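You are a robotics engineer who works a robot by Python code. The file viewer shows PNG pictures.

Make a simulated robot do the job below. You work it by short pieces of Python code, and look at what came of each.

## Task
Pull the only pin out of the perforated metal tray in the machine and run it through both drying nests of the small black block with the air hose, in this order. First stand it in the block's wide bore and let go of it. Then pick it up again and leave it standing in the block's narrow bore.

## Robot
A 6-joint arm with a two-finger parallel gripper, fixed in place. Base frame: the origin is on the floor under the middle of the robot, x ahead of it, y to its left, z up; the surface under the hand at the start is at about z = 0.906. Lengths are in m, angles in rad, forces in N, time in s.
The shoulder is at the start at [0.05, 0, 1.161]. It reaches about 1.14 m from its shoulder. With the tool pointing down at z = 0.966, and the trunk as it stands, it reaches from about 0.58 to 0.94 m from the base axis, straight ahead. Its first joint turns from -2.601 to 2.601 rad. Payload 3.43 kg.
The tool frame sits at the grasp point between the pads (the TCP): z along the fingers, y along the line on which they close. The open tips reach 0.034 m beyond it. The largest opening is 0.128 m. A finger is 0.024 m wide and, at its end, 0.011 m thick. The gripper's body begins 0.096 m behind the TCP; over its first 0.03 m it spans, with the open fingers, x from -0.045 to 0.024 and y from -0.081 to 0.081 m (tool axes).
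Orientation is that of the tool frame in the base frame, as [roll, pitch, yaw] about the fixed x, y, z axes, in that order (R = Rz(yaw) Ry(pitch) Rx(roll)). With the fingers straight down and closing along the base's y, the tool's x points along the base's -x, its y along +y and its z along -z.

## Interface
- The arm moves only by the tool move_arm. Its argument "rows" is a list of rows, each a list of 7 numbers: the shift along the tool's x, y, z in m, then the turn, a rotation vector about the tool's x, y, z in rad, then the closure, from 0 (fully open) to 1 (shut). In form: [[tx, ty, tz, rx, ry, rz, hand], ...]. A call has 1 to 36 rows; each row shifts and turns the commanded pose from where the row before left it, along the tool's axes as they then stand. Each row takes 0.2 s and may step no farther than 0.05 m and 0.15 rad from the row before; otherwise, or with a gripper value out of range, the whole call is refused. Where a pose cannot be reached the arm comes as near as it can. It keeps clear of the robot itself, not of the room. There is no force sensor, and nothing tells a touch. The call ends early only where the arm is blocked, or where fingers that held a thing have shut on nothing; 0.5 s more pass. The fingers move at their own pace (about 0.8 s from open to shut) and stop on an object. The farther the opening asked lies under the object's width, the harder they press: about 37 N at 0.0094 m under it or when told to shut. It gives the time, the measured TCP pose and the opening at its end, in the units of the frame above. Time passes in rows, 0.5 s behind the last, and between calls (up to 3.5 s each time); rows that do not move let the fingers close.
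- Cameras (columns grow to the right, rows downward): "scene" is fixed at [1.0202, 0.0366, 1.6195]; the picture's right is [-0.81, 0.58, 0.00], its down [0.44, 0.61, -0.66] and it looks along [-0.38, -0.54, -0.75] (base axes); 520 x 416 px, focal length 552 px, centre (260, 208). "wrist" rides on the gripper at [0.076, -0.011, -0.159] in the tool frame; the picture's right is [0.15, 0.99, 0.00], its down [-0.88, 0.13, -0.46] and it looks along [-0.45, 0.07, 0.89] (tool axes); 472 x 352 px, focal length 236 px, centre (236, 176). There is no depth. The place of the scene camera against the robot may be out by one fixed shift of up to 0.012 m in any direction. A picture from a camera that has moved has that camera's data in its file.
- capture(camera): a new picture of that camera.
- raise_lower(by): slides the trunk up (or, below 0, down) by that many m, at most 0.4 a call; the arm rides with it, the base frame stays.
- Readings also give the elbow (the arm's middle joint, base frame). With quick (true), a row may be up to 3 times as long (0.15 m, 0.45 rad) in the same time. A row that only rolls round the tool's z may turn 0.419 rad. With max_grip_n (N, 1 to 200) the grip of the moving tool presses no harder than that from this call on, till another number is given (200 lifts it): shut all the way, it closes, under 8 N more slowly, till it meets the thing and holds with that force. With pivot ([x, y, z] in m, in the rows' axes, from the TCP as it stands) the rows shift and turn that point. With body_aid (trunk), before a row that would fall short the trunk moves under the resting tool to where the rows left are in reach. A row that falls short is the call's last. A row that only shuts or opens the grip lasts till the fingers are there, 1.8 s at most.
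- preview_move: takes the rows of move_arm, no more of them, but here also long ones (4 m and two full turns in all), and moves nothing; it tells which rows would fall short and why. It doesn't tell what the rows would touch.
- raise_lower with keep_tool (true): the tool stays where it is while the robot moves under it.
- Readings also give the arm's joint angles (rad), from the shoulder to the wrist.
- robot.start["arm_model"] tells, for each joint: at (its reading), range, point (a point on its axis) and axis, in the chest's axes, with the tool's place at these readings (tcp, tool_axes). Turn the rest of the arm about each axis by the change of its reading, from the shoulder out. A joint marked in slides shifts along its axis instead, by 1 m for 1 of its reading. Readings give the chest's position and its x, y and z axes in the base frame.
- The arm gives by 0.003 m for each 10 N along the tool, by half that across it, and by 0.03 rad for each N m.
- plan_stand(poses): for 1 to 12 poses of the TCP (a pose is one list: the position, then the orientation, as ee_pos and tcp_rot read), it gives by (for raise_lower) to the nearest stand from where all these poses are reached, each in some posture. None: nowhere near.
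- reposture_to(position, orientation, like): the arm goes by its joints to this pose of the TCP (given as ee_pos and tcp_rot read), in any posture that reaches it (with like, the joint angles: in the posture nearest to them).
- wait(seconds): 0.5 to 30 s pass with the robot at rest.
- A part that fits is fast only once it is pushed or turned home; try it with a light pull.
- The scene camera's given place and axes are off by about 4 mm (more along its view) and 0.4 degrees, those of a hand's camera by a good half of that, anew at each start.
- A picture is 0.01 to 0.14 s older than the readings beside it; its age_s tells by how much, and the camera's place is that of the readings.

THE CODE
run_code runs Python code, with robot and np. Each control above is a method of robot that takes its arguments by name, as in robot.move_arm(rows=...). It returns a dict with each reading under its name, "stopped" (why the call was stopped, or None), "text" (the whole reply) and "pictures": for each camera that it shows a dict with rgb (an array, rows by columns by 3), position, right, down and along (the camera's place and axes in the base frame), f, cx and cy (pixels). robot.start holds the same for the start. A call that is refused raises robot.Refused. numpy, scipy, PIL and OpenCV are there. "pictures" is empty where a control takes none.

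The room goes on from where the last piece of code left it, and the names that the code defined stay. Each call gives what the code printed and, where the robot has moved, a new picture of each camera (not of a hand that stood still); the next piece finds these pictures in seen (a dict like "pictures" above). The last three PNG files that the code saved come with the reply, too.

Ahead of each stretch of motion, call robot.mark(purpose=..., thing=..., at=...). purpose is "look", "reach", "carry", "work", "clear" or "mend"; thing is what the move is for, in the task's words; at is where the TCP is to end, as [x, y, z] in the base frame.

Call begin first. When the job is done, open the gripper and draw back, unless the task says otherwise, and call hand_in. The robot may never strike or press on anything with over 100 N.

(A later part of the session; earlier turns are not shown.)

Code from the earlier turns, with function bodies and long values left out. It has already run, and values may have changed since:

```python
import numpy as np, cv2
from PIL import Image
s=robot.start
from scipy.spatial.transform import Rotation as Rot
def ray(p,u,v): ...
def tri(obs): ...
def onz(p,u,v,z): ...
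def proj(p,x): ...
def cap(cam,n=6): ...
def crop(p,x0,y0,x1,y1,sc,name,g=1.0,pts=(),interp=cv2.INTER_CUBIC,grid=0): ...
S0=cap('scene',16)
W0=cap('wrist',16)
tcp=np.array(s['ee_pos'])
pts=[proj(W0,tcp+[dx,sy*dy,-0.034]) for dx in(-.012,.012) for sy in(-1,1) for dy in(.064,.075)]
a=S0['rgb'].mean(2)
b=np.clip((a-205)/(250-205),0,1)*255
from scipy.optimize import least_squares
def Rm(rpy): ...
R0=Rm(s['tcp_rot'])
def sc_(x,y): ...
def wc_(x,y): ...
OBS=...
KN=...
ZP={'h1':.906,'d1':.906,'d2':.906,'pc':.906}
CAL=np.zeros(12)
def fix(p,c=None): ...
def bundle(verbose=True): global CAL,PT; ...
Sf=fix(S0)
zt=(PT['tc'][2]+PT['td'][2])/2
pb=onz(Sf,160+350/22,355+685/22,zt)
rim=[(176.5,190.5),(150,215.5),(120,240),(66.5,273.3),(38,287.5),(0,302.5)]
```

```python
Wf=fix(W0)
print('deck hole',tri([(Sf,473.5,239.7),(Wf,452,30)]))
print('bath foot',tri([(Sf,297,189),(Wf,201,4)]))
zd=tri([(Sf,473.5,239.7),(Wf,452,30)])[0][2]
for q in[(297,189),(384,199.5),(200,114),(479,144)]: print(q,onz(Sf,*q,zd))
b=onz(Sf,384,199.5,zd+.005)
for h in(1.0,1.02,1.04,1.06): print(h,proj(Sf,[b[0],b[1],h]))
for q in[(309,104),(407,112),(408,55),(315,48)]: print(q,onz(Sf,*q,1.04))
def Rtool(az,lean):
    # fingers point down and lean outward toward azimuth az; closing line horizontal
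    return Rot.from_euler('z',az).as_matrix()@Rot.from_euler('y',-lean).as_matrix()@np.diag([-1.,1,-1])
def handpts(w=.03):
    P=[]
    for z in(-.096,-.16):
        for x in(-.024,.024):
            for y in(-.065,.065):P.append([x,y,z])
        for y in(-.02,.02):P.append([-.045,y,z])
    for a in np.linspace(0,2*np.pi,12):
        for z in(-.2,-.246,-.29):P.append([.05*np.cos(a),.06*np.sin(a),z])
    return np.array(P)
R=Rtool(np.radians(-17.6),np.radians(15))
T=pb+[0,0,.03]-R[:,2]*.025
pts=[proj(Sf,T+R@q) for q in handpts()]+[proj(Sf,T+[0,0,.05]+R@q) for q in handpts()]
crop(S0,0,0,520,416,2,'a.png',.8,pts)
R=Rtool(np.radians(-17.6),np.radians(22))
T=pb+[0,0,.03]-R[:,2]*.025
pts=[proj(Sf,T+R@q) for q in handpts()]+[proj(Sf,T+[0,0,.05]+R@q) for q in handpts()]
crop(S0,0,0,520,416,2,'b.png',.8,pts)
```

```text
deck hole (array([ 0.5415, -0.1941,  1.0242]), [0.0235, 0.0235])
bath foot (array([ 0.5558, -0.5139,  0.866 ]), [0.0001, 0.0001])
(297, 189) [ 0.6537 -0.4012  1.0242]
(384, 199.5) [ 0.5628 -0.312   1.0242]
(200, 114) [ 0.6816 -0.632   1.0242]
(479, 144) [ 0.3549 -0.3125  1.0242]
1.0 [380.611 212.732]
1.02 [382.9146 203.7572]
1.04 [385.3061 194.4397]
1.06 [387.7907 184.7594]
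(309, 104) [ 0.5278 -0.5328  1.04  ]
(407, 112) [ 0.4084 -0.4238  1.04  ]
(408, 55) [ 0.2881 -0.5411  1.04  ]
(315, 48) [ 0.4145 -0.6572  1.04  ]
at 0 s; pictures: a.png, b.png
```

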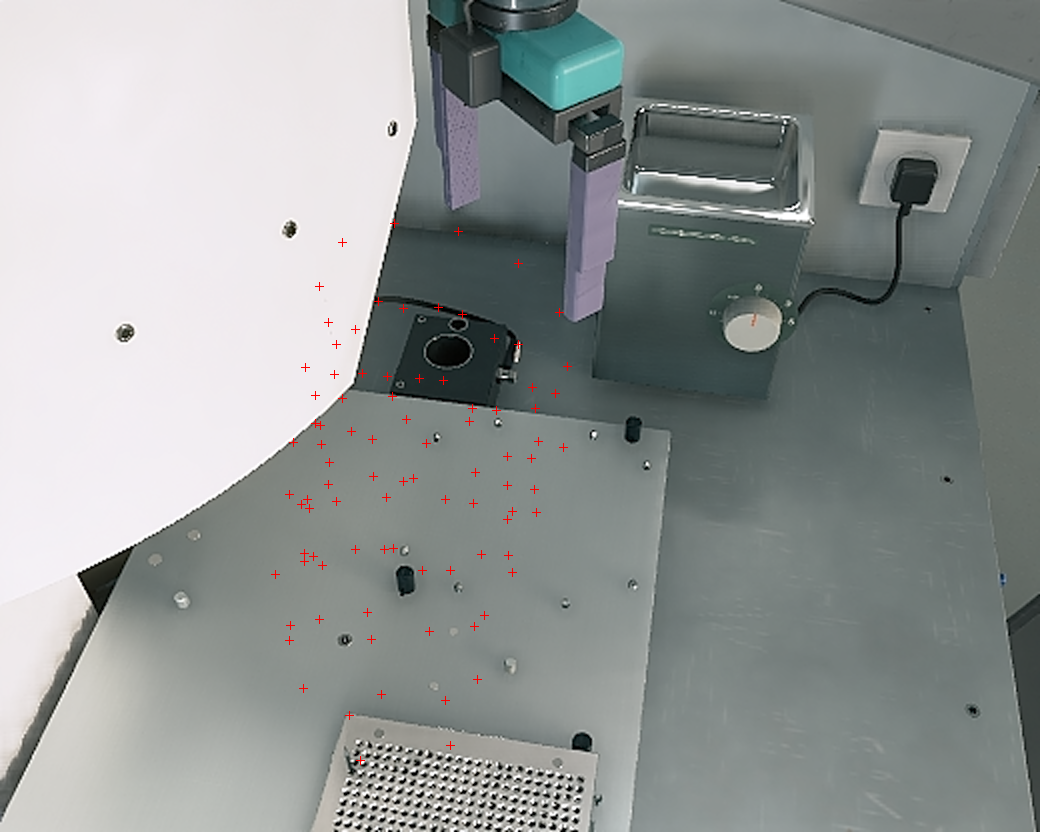

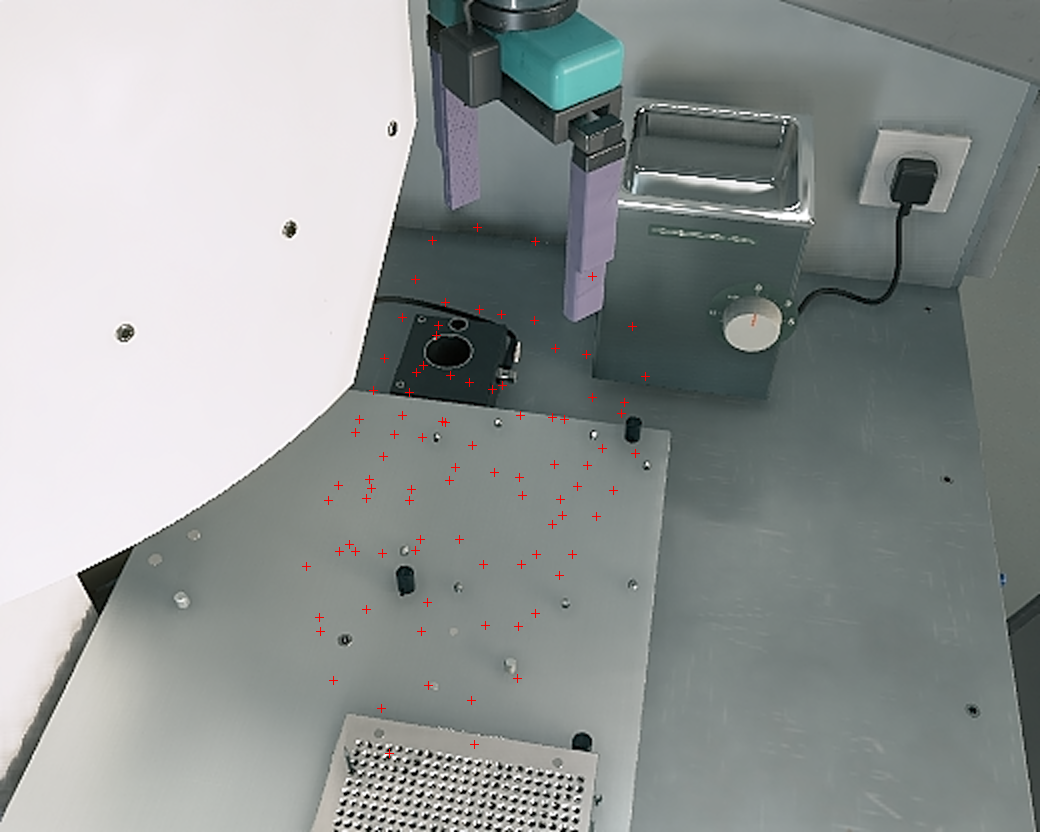

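```python
from scipy.spatial.transform import Slerp
ST=dict(s)
def pose(): return np.array(ST['ee_pos']),Rm(ST['tcp_rot'])
def hand(w): return float(np.clip(1-w/.128,0,1))
def torows(poses,p=None,R=None):
    if p is None: p,R=pose()
    rows=[]
    for q,Q,h in poses:
        rows.append([*map(float,R.T@(q-p)),*map(float,Rot.from_matrix(R.T@Q).as_rotvec()),float(h)]);p,R=q,Q
    return rows
def bez(C,t):
    C=[np.array(c,float) for c in C]
    while len(C)>1: C=[a*(1-t)+b*t for a,b in zip(C,C[1:])]
    return C[0]
def path(T,RT,h0,h1,n,via=(),p=None,R=None):
    if p is None: p,R=pose()
    sl=Slerp([0,1],Rot.from_matrix([R,RT]));out=[]
    for i in range(1,n+1):
        t=i/n;t=t*t*(3-2*t)
        out.append((bez([p,*via,T],t),sl(t).as_matrix(),h0+(h1-h0)*t))
    return out
def go(rows,**k):
    global ST
    r=robot.move_arm(rows=rows,**k);ST=r
    print(r['text']);return r
def shot(n=10):
    out=[]
    for c in('scene','wrist'):
        q=cap(c,n);q['cam']=c;q['tcp'],q['R']=pose();out.append(q)
    return out
LEAN=np.radians(18)
R1=Rtool(np.radians(-43),LEAN)
Tg=pb+[0,0,.03]-R1[:,2]*.025
T1=Tg-R1[:,2]*.06
rows=torows(path(T1,R1,0,hand(.04),12))
print(T1,np.abs(np.array(rows)).max(0))
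print(robot.preview_move(rows=rows)['text'])
pts=[proj(Sf,q+Q@x) for q,Q,h in path(T1,R1,0,0,12)[1::2] for x in handpts()]
crop(S0,0,0,520,416,2,'a.png',.8,pts)
for az in(-90,-110,-130):
    Rb=Rtool(np.radians(az),LEAN)
    print(az,robot.plan_stand(poses=[[*(PT[k]+[0,0,.015]-Rb[:,2]*.025),*Rot.from_matrix(Rb).as_euler('xyz')] for k in('wide','narrow')])['text'])
```

```text
[ 0.9184 -0.2634  1.0406] [0.0203 0.0307 0.0181 0.0146 0.0371 0.0921 0.6875]
every row is in reach
-90 by: 0.0
-110 by: 0.0
-130 by: None
at 0 s; pictures: scene, wrist, a.png
```

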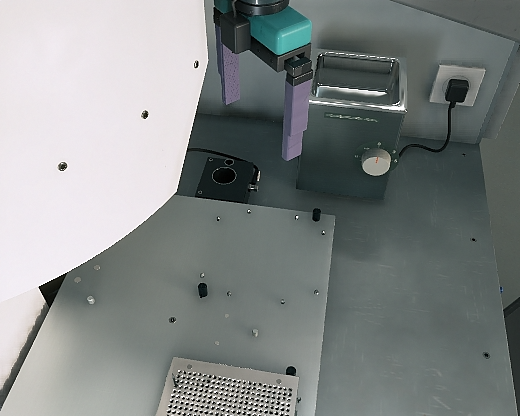

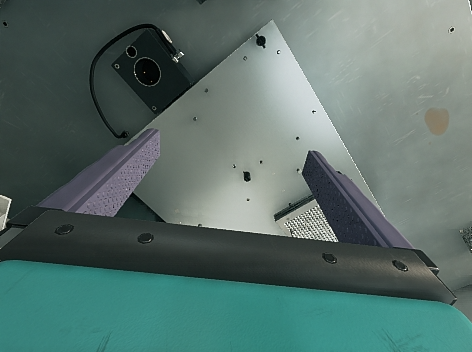

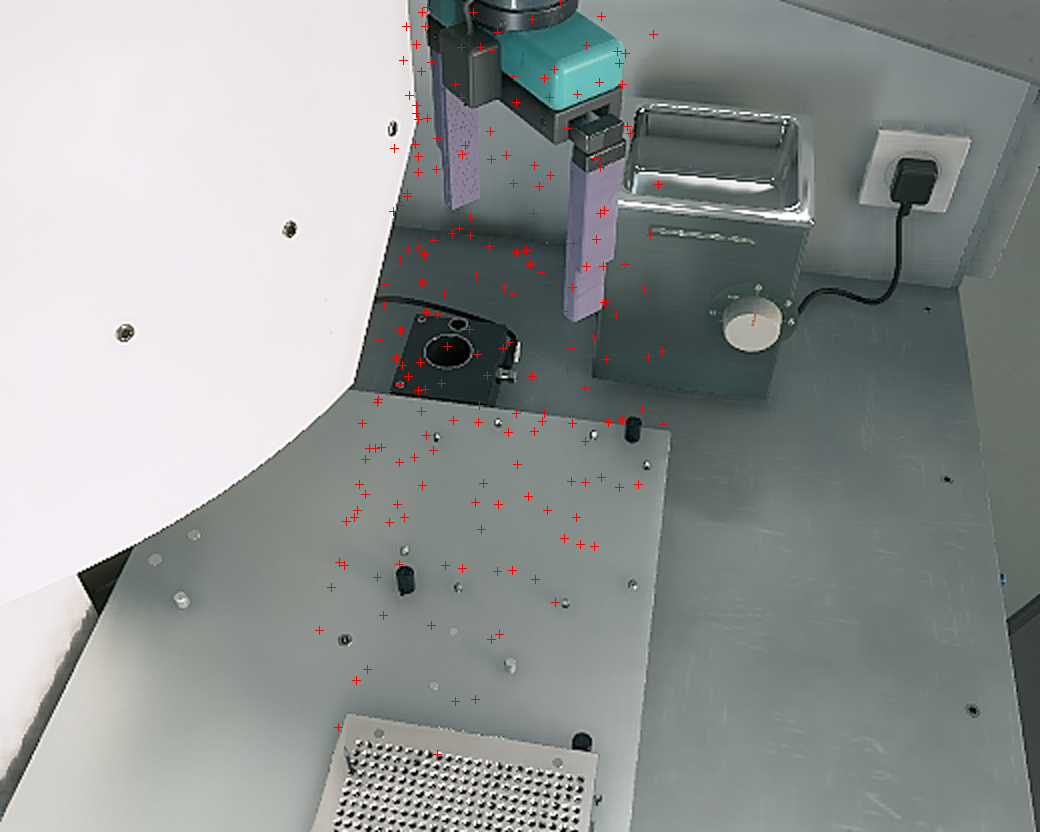

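```python
p,R=pose()
via=[(p+T1)/2+np.array([-.81,.58,0])*.06]
rows=torows(path(T1,R1,0,hand(.04),12,via))
robot.mark(purpose='reach',thing='the pin in the perforated metal tray',at=Tg.tolist())
go(rows)
S1,W1=shot()
print(T1,Rot.from_matrix(R1).as_euler('xyz'))
c=proj(fix(W1),pb+[0,0,.02]).astype(int);print(c)
crop(W1,c[0]-45,c[1]-45,c[0]+45,c[1]+45,11,'a.png',1,[proj(fix(W1),pb+[0,0,h]) for h in(0,.04)])
```

```text
clock: 2.9
ee_pos: [0.9187, -0.2635, 1.0419]
tcp_rot: [3.141, 0.316, 2.39]
gripper_width: 0.0413
joint angles: [0.255, 1.707, 0.0, 0.328, -0.15, -1.429, 0.496]
elbow: [0.7626, -0.1868, 1.2604]
joints allow a turn about the tool's z of: [2.443, -3.491]
trunk travel left (down, up): [-0.636, 0.074]
chest position: [0.0002, 0.0006, 1.1606]
chest axes: [[1.0, 0.0002, 0.0], [-0.0002, 1.0, 0.0], [0.0, 0.0, 1.0]]
[ 0.9184 -0.2634  1.0406] [-3.1416  0.3142  2.3911]
[235 130]
at 3 s; pictures: scene, wrist, a.png
```

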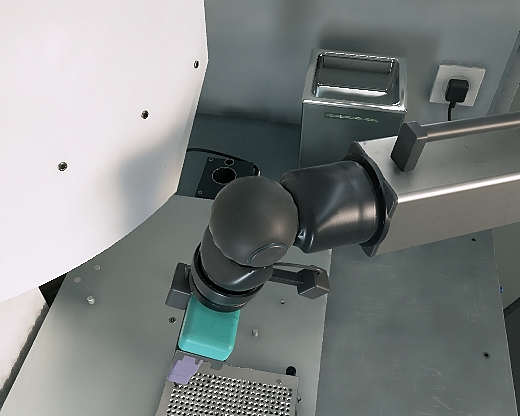

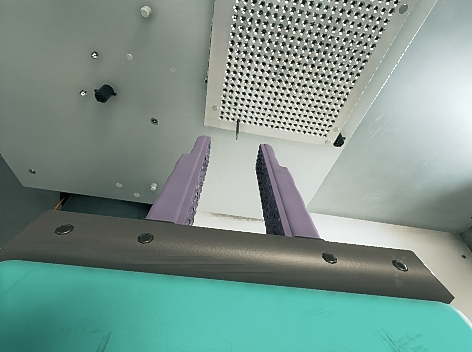

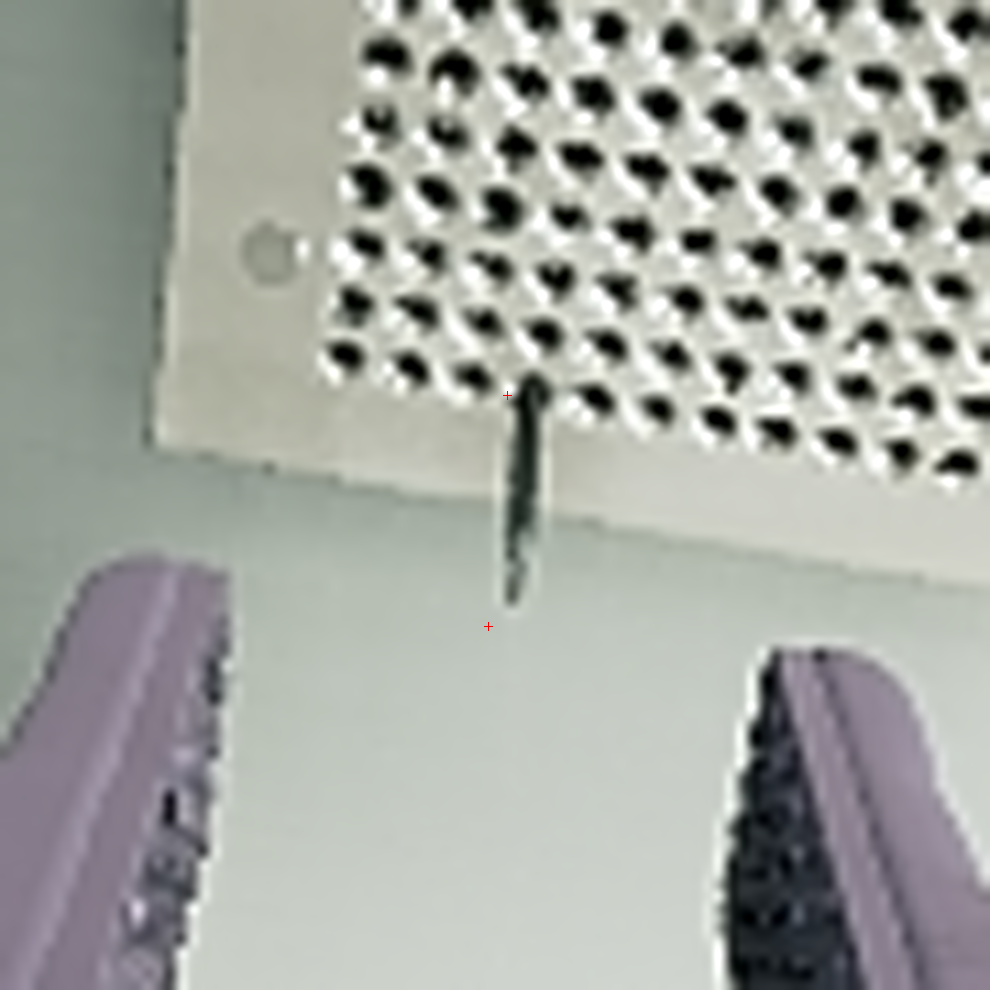

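```python
W1f=fix(W1)
for n in PT: print(n,proj(W1f,PT[n]))
crop(W1,70,0,240,135,7,'a.png',1,[proj(W1f,PT[n]) for n in PT])
crop(W1,225,110,252,145,28,'b.png',1,interp=cv2.INTER_NEAREST)
crop(W1,0,0,472,260,3,'c.png',1)
print(np.round(W1['rgb'][117:143,232:244].mean(2)).astype(int))
```

```text
wide [-115.2142   66.1814]
narrow [-151.4333   58.9354]
scr1 [-124.4311   88.4916]
scr2 [-50.6963 100.6679]
p1 [-26.7622  74.3734]
p2 [-83.6555  21.8965]
p3 [-170.8233 -104.1565]
p4 [-204.4826 -211.9028]
p5 [  -0.3683 -159.925 ]
p6 [ 63.9022 -51.4436]
p7 [90.7221 54.4327]
p8 [78.9442 92.8913]
h1 [151.8652 121.4407]
d1 [126.3588  56.3964]
d2 [169.7616  68.9468]
pc [-320.1054 -286.62  ]
tc [201.6514 125.6686]
td [211.6924 108.1733]
[[208 203 195 181 173 191 250 163 172 195 238 219]
 [ 74  59 184 183 184 187 172 197 194 188 192 213]
 [ 29   1  81 193 187  99  35 116 201 191 207 199]
 [211  90 113 195 252  42  51  41 145 170 109  32]
 [225 166 199 197 106   3  66  53 180 229 250  54]
 [177 183 183 189 177  23  55 153 203 234 210 245]
 [173 174 172 181 187  32  45 192 188 183 216 232]
 [183 180 175 179 157  37  44 186 180 176 179 183]
 [183 179 178 190 123  39  48 183 174 180 181 183]
 [185 184 183 198 129  42  55 205 181 182 184 185]
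 [189 187 183 200 109  44  59 209 183 181 186 189]
 [192 189 190 208  82  46  66 211 183 185 188 192]
 [195 195 195 214 115  46  72 208 185 189 191 192]
 [163 165 168 198  77  44 112 212 193 194 196 196]
 [163 162 163 185  67  42 101 192 181 187 194 197]
 [169 168 171 189  65  48 117 180 165 162 165 155]
 [174 172 177 179  63 115 131 179 172 170 171 170]
 [175 174 179 188  87 148 164 178 177 174 175 175]
 [178 178 179 191  75 156 189 179 178 177 177 177]
 [180 181 182 190 143 122 198 181 180 179 178 178]
 [183 184 186 195 115 140 197 185 183 185 185 186]
 [187 187 188 198  91 157 196 187 186 186 187 188]
 [189 188 191 199 102 183 192 189 189 190 190 190]
 [190 190 191 194 197 200 193 191 191 192 192 192]
 [190 190 190 191 196 194 192 192 192 193 193 193]
 [191 191 192 192 194 193 194 193 193 194 194 194]]
at 3 s; pictures: a.png, b.png, c.png
```

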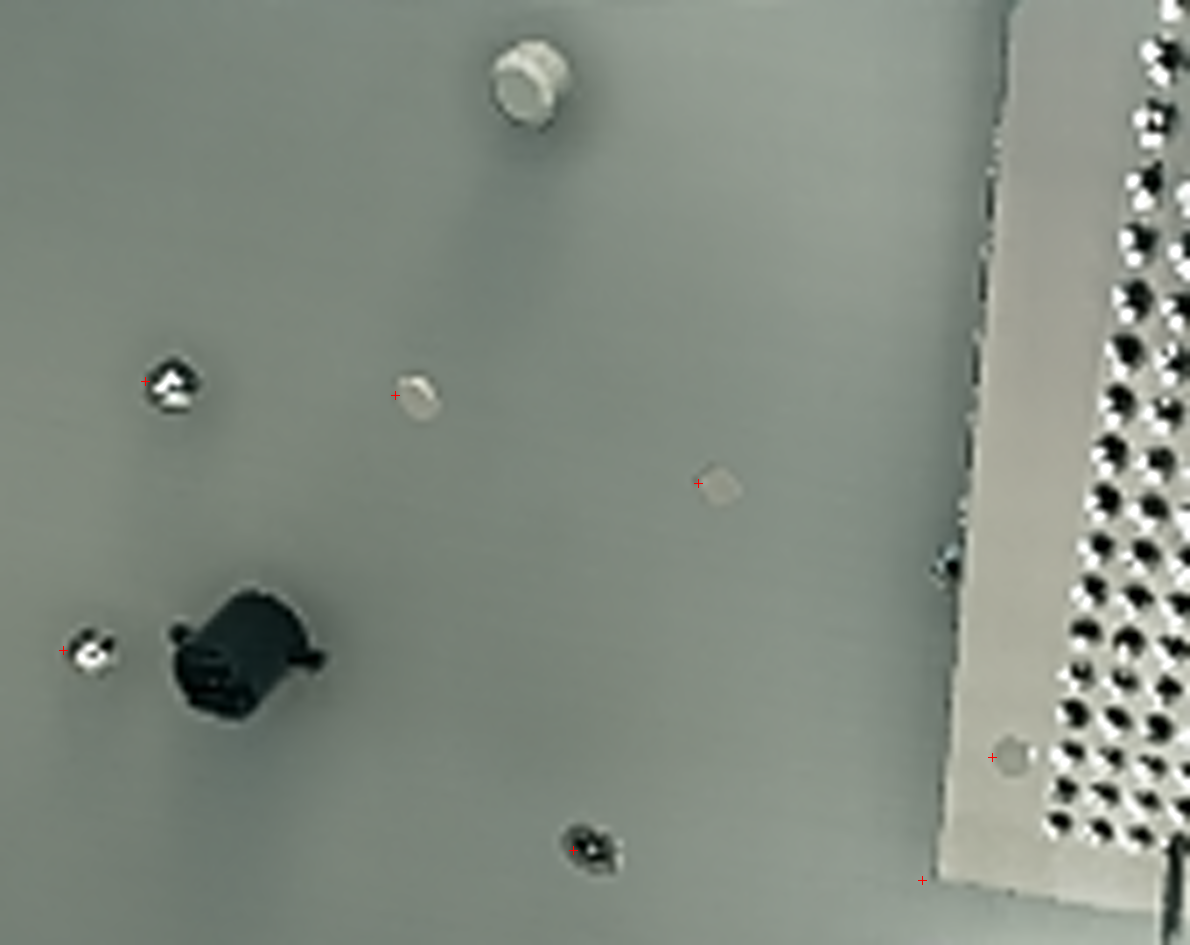

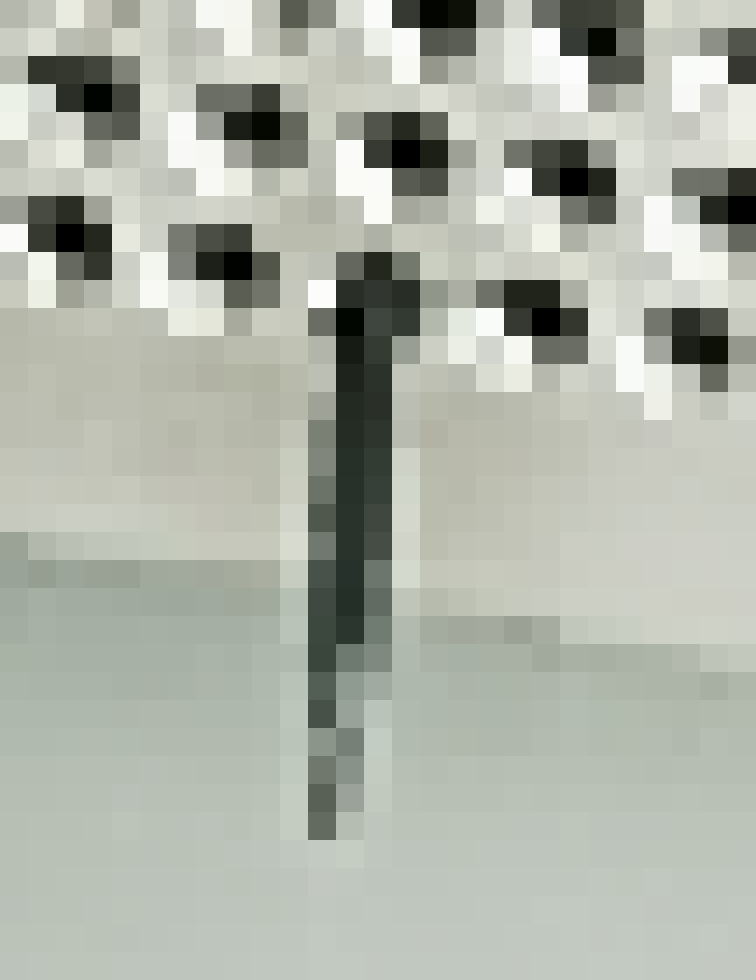

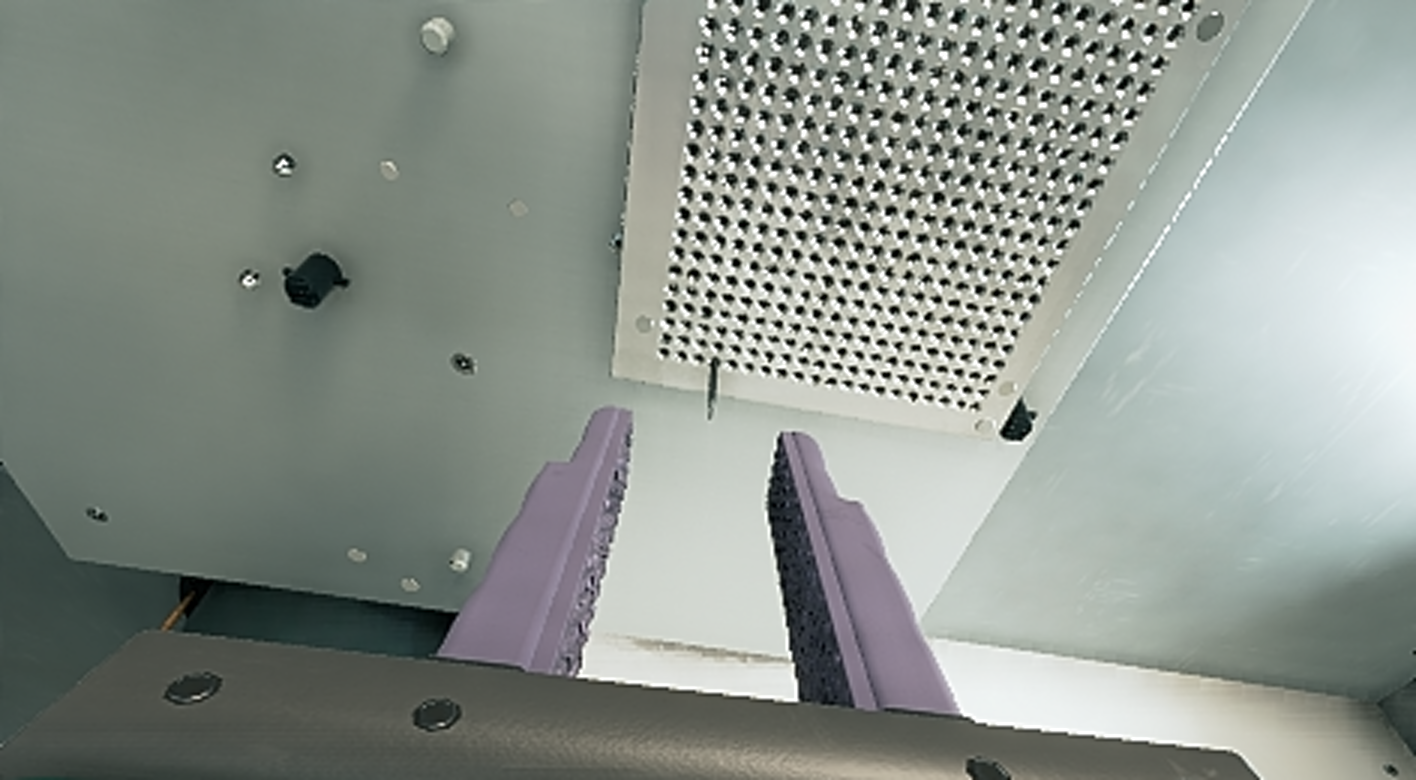

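```python
def w1(x,y):return(W1,70+x/7,y/7)
OBS['p7'].append(w1(173,385));OBS['p8'].append(w1(92,651));OBS['d1'].append(w1(419,397));OBS['d2'].append(w1(719,485))
OBS['h1'].append(w1(592,849));OBS['tc'].append(w1(937,879));OBS['td'].append(w1(1013,757))
OBS['pinbase']=[(S0,160+350/22,355+680/22),(W1,238.3,120.7)]
OBS['pintop']=[(S0,160+272/22,355+395/22),(W1,236.55,140.0)]
OBS['d3']=[(S0,582/6,240+165/6),(W1,357/3,554.5/3)]
OBS['d4']=[(S0,465/6,240+239/6),(W1,410/3,584/3)]
ZP['d3']=ZP['d4']=.906
for sy,u,v in[(-1,190+229/11,85+574/11),(1,190+768/11,85+650/11)]:
    KN.append((W1,W1['tcp']+W1['R']@[.011,sy*.0205,.034],u,v))
bundle()
```

```text
cal [ 0.0018 -0.0078  0.0035 -0.0009 -0.0006  0.0109 -0.0003  0.0023 -0.0001
  0.003  -0.0038  0.0018] cost 20.469410071876915
wide [ 0.6675 -0.5919  0.9003] [[0.2, 0.1], [-0.1, 0.1]]
narrow [ 0.641  -0.6167  0.9002] [[-0.0, -0.0], [0.0, -0.0]]
scr1 [ 0.6661 -0.6416  0.9012] [[0.0, 0.0], [-0.0, 0.0]]
scr2 [ 0.726  -0.5808  0.9018] [[-0.1, -0.0], [0.1, -0.1]]
p1 [ 0.7338 -0.5067  0.9059] [[0.1, 0.0], [-0.1, 0.1]]
p2 [ 0.682  -0.4904  0.9061] [[0.0, 0.0], [-0.0, 0.0]]
p3 [ 0.6235 -0.4323  0.9066] [[-0.1, -0.0], [0.1, -0.1]]
p4 [ 0.6069 -0.3808  0.9057] [[0.1, -0.0], [-0.1, 0.1]]
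p5 [ 0.6897 -0.2971  0.9053] [[-0.0, 0.0], [0.0, -0.0]]
p6 [ 0.7417 -0.3132  0.9062] [[-0.1, -0.0], [0.1, -0.1]]
p7 [ 0.8002 -0.3714  0.9056] [[-0.3, 0.0], [0.1, 0.0], [-0.1, -0.1]]
p8 [ 0.8166 -0.4228  0.9066] [[-0.2, 0.3], [0.1, 0.0], [-0.2, -0.0]]
h1 [ 0.8922 -0.3818  0.9044] [[-0.0, -0.0], [0.1, -0.1], [0.0, 0.1]]
d1 [ 0.823  -0.3415  0.905 ] [[0.1, 0.0], [-0.1, 0.2], [-0.0, -0.0]]
d2 [ 0.8584 -0.3123  0.9052] [[0.1, -0.1], [-0.2, 0.2], [0.1, -0.1]]
pc [ 0.5651 -0.3997  0.9035] [[-0.2, -0.1], [0.2, -0.1]]
tc [ 0.9229 -0.3178  0.929 ] [[-0.0, -0.2], [-0.0, -0.1], [0.2, 0.0]]
td [ 0.9123 -0.2932  0.9283] [[0.0, 0.1], [0.0, 0.1], [-0.1, 0.0]]
pinbase [ 0.9403 -0.2802  0.9282] [[0.0, 0.0], [-0.0, 0.0]]
pintop [ 0.9401 -0.2805  0.9658] [[0.1, 0.2], [-0.1, 0.1]]
d3 [ 0.944  -0.5341  0.9026] [[0.1, -0.0], [0.0, 0.1]]
d4 [ 0.9784 -0.5308  0.9013] [[0.1, -0.0], [0.0, 0.1]]
[[0.9, -0.5], [0.6, -2.1], [-0.8, -0.3], [-0.5, -1.4], [0.8, -0.4], [0.1, -0.4], [-0.5, -0.3], [1.4, 2.1], [-0.1, 1.9]]
at 3 s; pictures: none, as the robot has not moved
```

```python
def intool(W): return W['R'].T@(W['position']-W['tcp']),W['R'].T@np.c_[W['right'],W['down'],W['along']]
for W in(W0,W1): print(*intool(W),sep='\n')
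r=robot.capture(camera='wrist');print(r['text']);print({k:v for k,v in r.items() if k not in('pictures','text')})
print({k:v for k,v in r['pictures']['wrist'].items() if k!='rgb'})
print({k:v for k,v in ST['pictures']['wrist'].items() if k!='rgb'})
print({k:v for k,v in seen['wrist'].items() if k!='rgb'})
```

```text
[ 0.0761 -0.0111 -0.1598]
[[ 0.147  -0.8806 -0.4505]
 [ 0.9891  0.1309  0.0671]
 [-0.0001 -0.4554  0.8902]]
[ 0.0774 -0.0115 -0.1577]
[[ 0.1479 -0.8809 -0.4497]
 [ 0.989   0.1317  0.0674]
 [-0.0001 -0.4547  0.8906]]
taken
{'stopped': None, 'taken': ''}
{'position': array([ 0.8212, -0.1883,  1.1677]), 'right': array([ 0.5724,  0.8187, -0.0453]), 'down': array([ 0.5982, -0.3792,  0.706 ]), 'along': array([ 0.5608, -0.4312, -0.7067]), 'f': 235.7, 'cx': 236.0, 'cy': 176.0, 'age_s': 0.12}
Traceback (most recent call last):
  File "code12", line 6, in <module>
    print({k:v for k,v in ST['pictures']['wrist'].items() if k!='rgb'})
                          ~~~~~~~~~~~~~~^^^^^^^^^
KeyError: 'wrist'
at 3 s; pictures: none, as the robot has not moved
```

```python
MC=np.array([.0763,-.0112,-.1589])
MR=Rot.from_matrix([intool(W)[1] for W in(W0,W1)]).mean().as_matrix()
VIEWS=[]
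def addview(W):
    Rc=np.c_[W['right'],W['down'],W['along']]@MR.T
    W['Rm']=Rot.from_matrix([Rc,W['R']]).mean().as_matrix()
    W['tm']=(W['tcp']+W['position']-W['Rm']@MC)/2
    W['d']=np.zeros(6);VIEWS.append(W)
def toolpose(W,d=None):
    d=W['d'] if d is None else d
    return W['tm']+d[:3],Rot.from_rotvec(d[3:]).as_matrix()@W['Rm']
def mkcam(t,R,c=None):
    c=CAL if c is None else c
    A=R@Rot.from_rotvec(c[9:12]).as_matrix()@MR
    return dict(position=t+R@(MC+c[6:9]),right=A[:,0],down=A[:,1],along=A[:,2],f=235.7,cx=236.,cy=176.)
def fix(p,c=None,d=None):
    c=CAL if c is None else c
    if p['cam']=='scene':
        q=dict(p);dR=Rot.from_rotvec(c[3:6]).as_matrix(); q['position']=p['position']+c[:3]
        for k in('right','down','along'): q[k]=dR@p[k]
        return q
    return mkcam(*toolpose(p,d),c)
addview(W0);addview(W1)
# finger corners: (picture, view that gives the tool pose, sx, y, u, v)
KT=[(W0,W0,1,-.0639,125+487/14,110+280/14),(W0,W0,-1,-.0639,125+492/14,110+640/14),
(W0,W0,1,.0639,285+335/14,135+218/14),(W0,W0,-1,.0639,285+236/14,135+545/14),
(S0,W0,-1,-.0639,226.3,105),(S0,W0,1,-.0639,240.2,99.3),(S0,W0,-1,.0639,282.2,156.7),
(W1,W1,1,-.0206,190+229/11,85+574/11),(W1,W1,1,.0206,190+768/11,85+650/11)]
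FG=np.zeros(3)
def bundle(show=()):
    global CAL,PT,FG
    names=list(OBS);nv=len(VIEWS);k0=15+6*nv
    x0=np.concatenate([CAL,FG]+[W['d'] for W in VIEWS]+[tri([(fix(o[0]),o[1],o[2]) for o in OBS[n]])[0] for n in names])
    def kt(F,D,g):
        out=[]
        for p,W,sx,y,u,v in KT:
            t,R=toolpose(W,D[id(W)]);out.append(proj(F(p),t+R@[sx*(.0112+g[0]),y+np.sign(y)*g[1],.034+g[2]])-[u,v])
        return np.array(out)
    def res(x):
        c=x[:12];r=list(c/np.array([.008]*3+[.006]*3+[.002]*3+[.004]*3))+list(x[12:15]/.0005);cache={}
        D={id(W):x[15+6*i:21+6*i] for i,W in enumerate(VIEWS)}
        for d in D.values(): r+=list(d/np.array([.0006]*3+[.001]*3))
        def F(p):
            if id(p) not in cache: cache[id(p)]=fix(p,c,D.get(id(p)))
            return cache[id(p)]
        for i,n in enumerate(names):
            X=x[k0+3*i:k0+3+3*i]
            for p,u,v in OBS[n]: r+=list((proj(F(p),X)-[u,v])/.25)
            if n in ZP: r.append((X[2]-ZP[n])/.0015)
        r+=list(kt(F,D,x[12:15]).ravel()/.5)
        return np.array(r)
    o=least_squares(res,x0,x_scale=.001,loss='soft_l1');CAL=o.x[:12];FG=o.x[12:15]
    for i,W in enumerate(VIEWS): W['d']=o.x[15+6*i:21+6*i]
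    PT={n:o.x[k0+3*i:k0+3+3*i] for i,n in enumerate(names)}
    print('cal',CAL,FG,'cost',o.cost);print(np.array([W['d'] for W in VIEWS]))
    for n in show: print(n,PT[n],[np.round(proj(fix(p),PT[n])-[u,v],1).tolist() for p,u,v in OBS[n]])
    print(np.round(kt(fix,{id(W):W['d'] for W in VIEWS},FG),1).tolist())
bundle(['wide','narrow','scr1','scr2','pc','h1','d3','d4','tc','td','pinbase','pintop'])
def circ(cam,c,r,n=24): return [proj(cam,np.array(c)+[r*np.cos(a),r*np.sin(a),0]) for a in np.linspace(0,2*np.pi,n,endpoint=False)]
Wf=fix(W0)
crop(W0,120,40,175,95,18,'a.png',.45,circ(Wf,PT['wide'],.021)+circ(Wf,PT['narrow'],.007,12)+circ(Wf,PT['wide']-[0,0,.03],.021,40))
```

```text
cal [ 0.0062 -0.0082  0.0013 -0.0027  0.0047  0.0068  0.0006  0.0024 -0.0014
  0.0021 -0.0046  0.0044] [ 0.0003  0.0007 -0.0001] cost 15.14043696885996
[[ 0.0002  0.0004 -0.     -0.     -0.0002 -0.0001]
 [-0.0002 -0.0003  0.0004 -0.0001  0.0001  0.0001]]
wide [ 0.6664 -0.5907  0.9027] [[0.2, 0.1], [-0.1, 0.1]]
narrow [ 0.6399 -0.6152  0.903 ] [[0.0, 0.0], [-0.0, 0.0]]
scr1 [ 0.6648 -0.6401  0.9039] [[0.0, 0.0], [-0.0, 0.0]]
scr2 [ 0.7247 -0.58    0.9039] [[-0.1, -0.0], [0.1, -0.1]]
pc [ 0.5648 -0.3989  0.9055] [[-0.3, -0.0], [0.2, -0.1]]
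h1 [ 0.8916 -0.3817  0.9059] [[-0.1, -0.1], [0.1, -0.0], [0.0, -0.0]]
d3 [ 0.9426 -0.5328  0.9053] [[0.0, -0.1], [0.1, 0.0]]
d4 [ 0.9769 -0.5293  0.9044] [[0.1, -0.1], [0.1, 0.1]]
tc [ 0.9226 -0.3178  0.9304] [[-0.1, -0.3], [0.0, -0.1], [0.2, -0.1]]
td [ 0.9121 -0.2932  0.9296] [[0.0, 0.1], [0.0, 0.1], [-0.1, 0.0]]
pinbase [ 0.9401 -0.2801  0.9299] [[0.0, 0.0], [-0.0, 0.0]]
pintop [ 0.9401 -0.2806  0.9672] [[0.1, 0.1], [-0.1, 0.1]]
[[0.2, 0.0], [-0.0, -0.6], [-0.2, 0.2], [-0.2, -0.1], [0.0, -0.3], [-0.1, -0.5], [-0.4, 0.2], [0.4, -0.0], [0.4, -0.1]]
at 3 s; pictures: a.png
```

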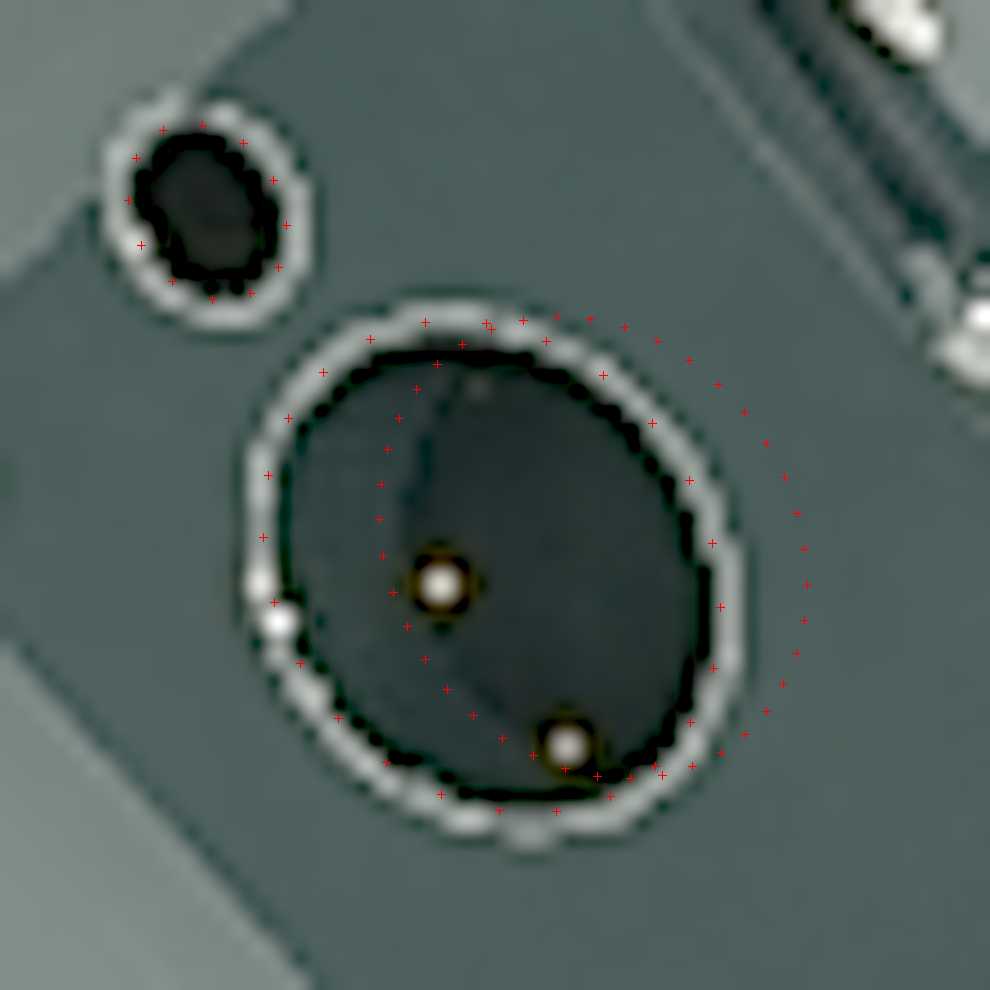

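```python
E=np.array([.003,0,.034])
pin=(PT['pinbase']+PT['pintop'])/2;pin[2]=PT['pintop'][2]-.017
Tg=pin-R1@E
t,R=toolpose(W1)
print(t,Tg,Rot.from_matrix(R.T@R1).as_rotvec())
rows=torows(path(Tg,R1,hand(.04),hand(.018),6,p=t,R=R1),t,R1)
robot.mark(purpose='reach',thing='the pin in the perforated metal tray',at=Tg.tolist())
go(rows)
S2,W2=shot();addview(W2)
print(W2['tm'])
c=proj(fix(W2),pin).astype(int);print(c)
crop(W2,c[0]-50,c[1]-40,c[0]+35,c[1]+35,13,'a.png',1,[proj(fix(W2),PT[k]) for k in PT])
crop(S2,140,330,240,416,10,'b.png',1)
```

```text
[ 0.9181 -0.2637  1.0415] [ 0.9345 -0.2751  0.9835] [ 0.0001  0.0016 -0.0007]
clock: 4.4
ee_pos: [0.9365, -0.2743, 0.983]
tcp_rot: [-3.141, 0.314, 2.392]
gripper_width: 0.0193
joint angles: [0.262, 1.635, 0.0, 0.34, -0.15, -1.358, 0.499]
elbow: [0.7843, -0.1947, 1.2097]
joints allow a turn about the tool's z of: [2.443, -3.491]
trunk travel left (down, up): [-0.636, 0.074]
chest position: [0.0003, 0.0006, 1.1606]
chest axes: [[1.0, 0.0002, -0.0001], [-0.0002, 1.0, 0.0], [0.0001, 0.0, 1.0]]
[ 0.9357 -0.2736  0.9832]
[232 149]
at 4 s; pictures: scene, wrist, a.png, b.png
```

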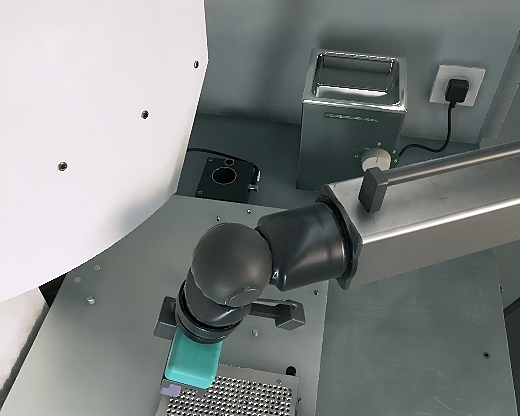

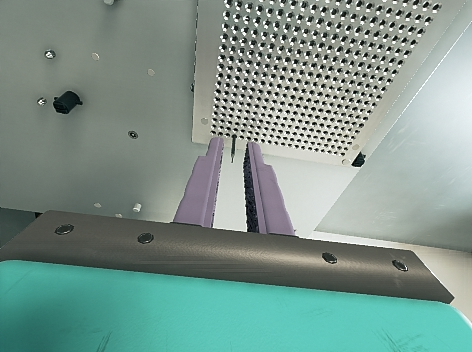

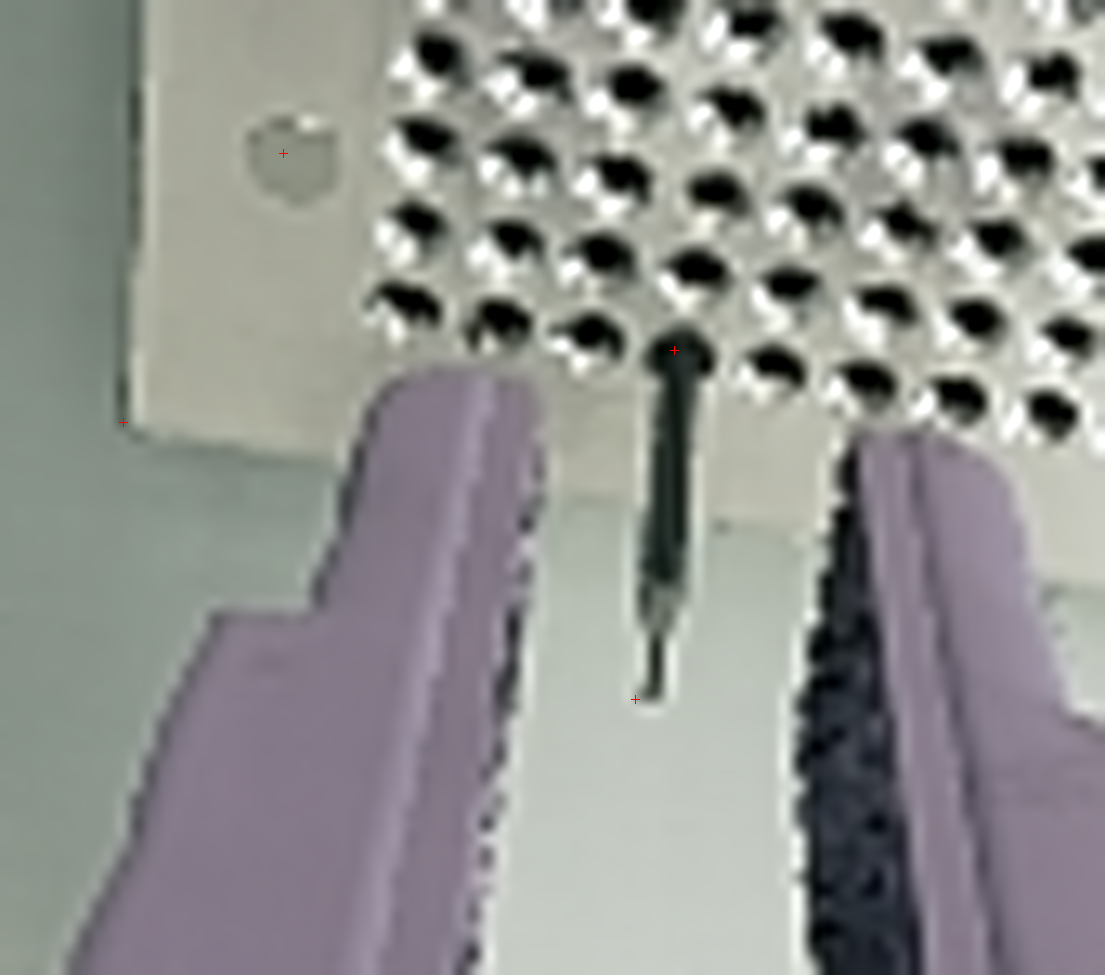

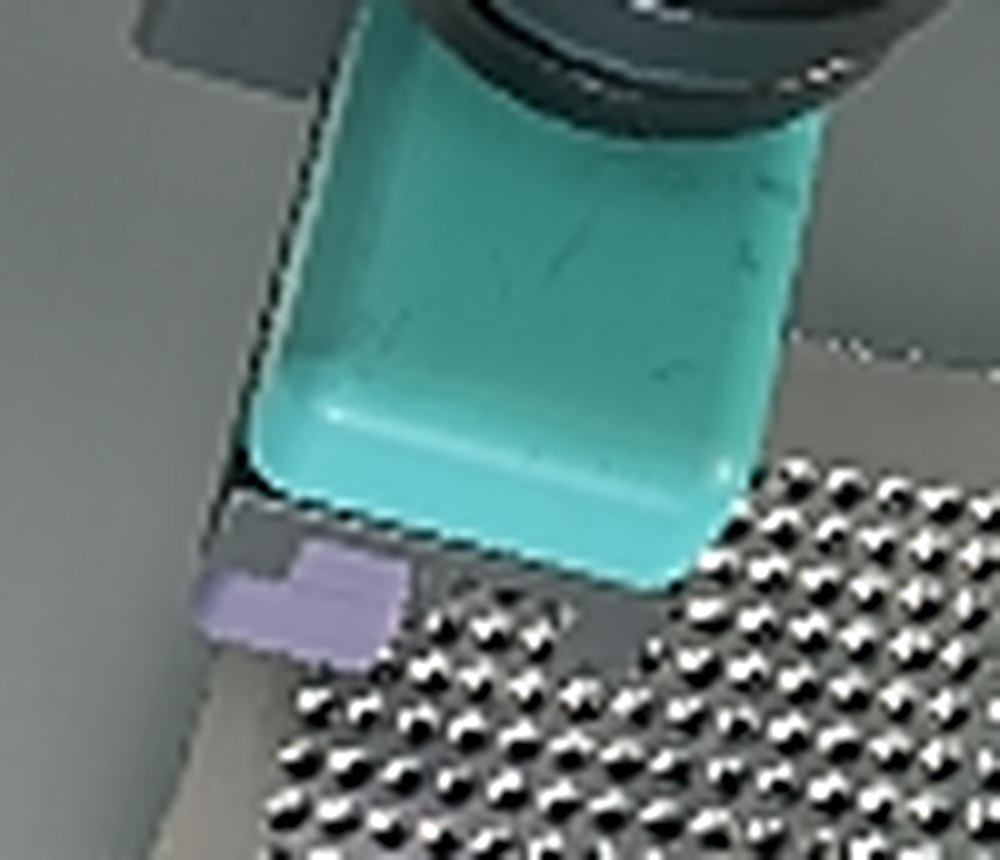

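```python
def w2(x,y):return(W2,182+x/13,109+y/13)
OBS['tc'].append(w2(130,432));OBS['td'].append(w2(294,160));OBS['pinbase'].append(w2(677,360));OBS['pintop'].append(w2(651,701))
def blob(W,u,v,r):
    a=W['rgb'];x0,y0=int(u)-r,int(v)-r;b=a[y0:y0+2*r+1,x0:x0+2*r+1]
    bg=np.median(np.concatenate([b[0],b[-1],b[:,0],b[:,-1]]),0);m=np.clip(np.linalg.norm(b-bg,axis=2)/25,0,1);m[m<.45]=0
    from scipy.ndimage import binary_fill_holes
    m=np.maximum(m,binary_fill_holes(m>.9))
    yy,xx=np.mgrid[:2*r+1,:2*r+1];return W,x0+.5+(m*xx).sum()/m.sum(),y0+.5+(m*yy).sum()/m.sum()
for n,u,v,r in[('p7',50,54,8),('p8',42,101,8),('h1',133,134,8),('d1',95,57,7),('d2',151,72,7)]:
    o=blob(W2,u,v,r);print(n,o[1:],proj(fix(W2),PT[n]));OBS[n].append(o)
KT+=[(W2,W2,1,-.0096,*w2(543,385)[1:]),(W2,W2,1,.0096,*w2(852,428)[1:])]
bundle(['wide','narrow','p7','p8','d1','d2','h1','tc','td','pinbase','pintop'])
t,R=toolpose(W2);print(t)
for k in('pinbase','pintop'):print(k,R.T@(PT[k]-t))
for h in(.02,.024,.026,.028,.032): print(h,(proj(fix(W2),PT['pinbase']+[0,0,h])-[182,109])*13)
print(np.round(W2['rgb'][134:166,221:251].mean(2)).astype(int)[:,7:18])
```

```text
p7 (np.float64(50.51767427649895), np.float64(55.08816678474568)) [49.9034 53.3823]
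p8 (np.float64(43.72373165594925), np.float64(103.00882680604961)) [ 41.3124 100.7111]
h1 (np.float64(133.13743136136094), np.float64(134.95059810405374)) [132.6801 134.4348]
d1 (np.float64(95.72086230603959), np.float64(56.62481742652569)) [94.9501 55.7182]
d2 (np.float64(150.86776936749), np.float64(72.3894083885258)) [150.5297  71.7135]
cal [ 0.0072 -0.0079  0.0015 -0.003   0.0053  0.0062  0.0007  0.0025 -0.0016
  0.002  -0.0049  0.0054] [ 0.0004  0.0008 -0.0001] cost 29.01760588865463
[[ 0.0002  0.0003 -0.     -0.0001 -0.0002  0.0002]
 [ 0.0001 -0.0003  0.0004 -0.0003  0.0001  0.001 ]
 [-0.0004 -0.     -0.      0.0003 -0.0002 -0.0017]]
wide [ 0.6663 -0.5908  0.9028] [[0.2, 0.1], [-0.2, 0.1]]
narrow [ 0.6398 -0.6152  0.9031] [[0.0, 0.0], [-0.0, 0.0]]
p7 [ 0.7998 -0.3711  0.9074] [[-0.2, -0.1], [0.1, 0.0], [-0.2, 0.1], [0.1, -0.2]]
p8 [ 0.8164 -0.4228  0.9078] [[-0.5, 0.4], [-0.1, 0.1], [0.1, 0.2], [-0.8, -0.9]]
d1 [ 0.8226 -0.3413  0.9061] [[0.3, 0.1], [-0.1, 0.0], [-0.0, -0.1], [0.0, 0.1]]
d2 [ 0.8581 -0.3123  0.9063] [[0.3, -0.1], [-0.2, 0.0], [-0.1, -0.1], [0.1, 0.1]]
h1 [ 0.8918 -0.3818  0.9058] [[-0.0, -0.1], [0.1, -0.1], [-0.1, -0.1], [0.1, 0.1]]
tc [ 0.9229 -0.3178  0.9305] [[-0.1, -0.3], [0.0, -0.1], [0.2, 0.0], [0.0, -0.1]]
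td [ 0.9125 -0.2931  0.9294] [[0.0, 0.3], [0.0, 0.1], [-0.0, -0.0], [-0.1, 0.0]]
pinbase [ 0.9405 -0.2802  0.9299] [[-0.0, -0.0], [-0.1, 0.1], [0.2, -0.1]]
pintop [ 0.9406 -0.2804  0.9668] [[0.1, 0.4], [0.1, -0.1], [-0.3, 0.2]]
[[0.2, 0.0], [-0.0, -0.5], [-0.3, -0.0], [-0.3, -0.1], [0.0, -0.3], [-0.1, -0.5], [-0.4, 0.1], [0.3, -0.1], [0.4, -0.2], [0.1, 0.2], [0.1, 0.2]]
[ 0.9352 -0.2736  0.9832]
pinbase [ 0.0086 -0.0011  0.0532]
pintop [-0.003  -0.0013  0.0182]
0.02 [663.5102 533.3046]
0.024 [660.1615 571.1279]
0.026 [658.4523 590.4326]
0.028 [656.7193 610.0065]
0.032 [653.1798 649.9849]
[[  3  54 180 168 149  95  65  90 177 166 181]
 [ 70  24 167 164  41  12  32  20  90 192 190]
 [152  88 183 108  21  23  45  38  24 174 183]
 [152 175 174 138  52  25  43  43  41 207 171]
 [173 172 173 185 150  35  40  94 198 192 216]
 [155 159 165 179 121  30  37 104 208 185 183]
 [171 171 174 183 104  32  36 125 195 180 179]
 [167 169 173 192  79  34  36 144 190 179 180]
 [168 169 169 191  96  40  38 159 188 179 181]
 [173 171 171 196  60  41  35 156 188 181 181]
 [173 175 177 205  56  43  38 192 184 178 179]
 [176 176 178 190  53  42  37 190 183 178 181]
 [177 175 178 187  51  44  36 192 184 179 183]
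 [161 165 175 186  50  45  38 197 182 179 185]
 [166 167 174 139  44  45  40 205 179 181 188]
 [170 170 183 115  41  46  38 200 172 138 167]
 [173 174 190  97  36  45  46 198 172 171 175]
 [176 178 195 102  34  42  86 191 172 175 175]
 [177 179 198  69  30  36  86 193 174 178 176]
 [180 181 200 100  50  40 106 191 177 180 180]
 [183 186 203  66  99 105 119 188 180 180 180]
 [185 187 204  76 106 115 156 186 182 182 182]
 [187 189 203 107 117 105 200 187 183 185 186]
 [188 190 199 164  96 142 201 186 185 186 187]
 [188 189 194 201  47 201 196 187 188 189 189]
 [190 189 196 201  35 221 192 188 189 189 190]
 [191 192 198 201  40 222 192 188 190 190 191]
 [192 192 202 167  55 217 193 190 191 191 192]
 [192 192 201 115  92 207 193 191 191 192 192]
 [193 193 197 204 204 197 192 192 192 192 192]
 [193 193 194 196 196 193 193 193 193 193 192]
 [194 195 195 195 195 194 194 193 194 194 194]]
at 4 s; pictures: none, as the robot has not moved
```

```python
OBS['p8'].pop()
d=R.T@np.array([0,0,-.002])+[0,-.0012,0]
robot.mark(purpose='reach',thing='the pin in the perforated metal tray',at=(t+R@d).tolist())
go([[*d,0,0,0,hand(.014)],[0,0,0,0,0,0,1]],max_grip_n=15)
S3,W3=shot();addview(W3);print(W3['tm'])
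crop(W3,182,109,267,184,13,'a.png',1)
```

```text
clock: 5.6
ee_pos: [0.9338, -0.2747, 0.9805]
tcp_rot: [-3.141, 0.314, 2.392]
gripper_width: 0.0017
joint angles: [0.264, 1.634, 0.0, 0.34, -0.148, -1.356, 0.499]
elbow: [0.7808, -0.1973, 1.2103]
joints allow a turn about the tool's z of: [2.443, -3.491]
trunk travel left (down, up): [-0.636, 0.074]
chest position: [0.0001, 0.0006, 1.1606]
chest axes: [[1.0, 0.0002, 0.0001], [-0.0002, 1.0, 0.0], [-0.0001, 0.0, 1.0]]
[ 0.9342 -0.2751  0.9805]
at 6 s; pictures: scene, wrist, a.png
```

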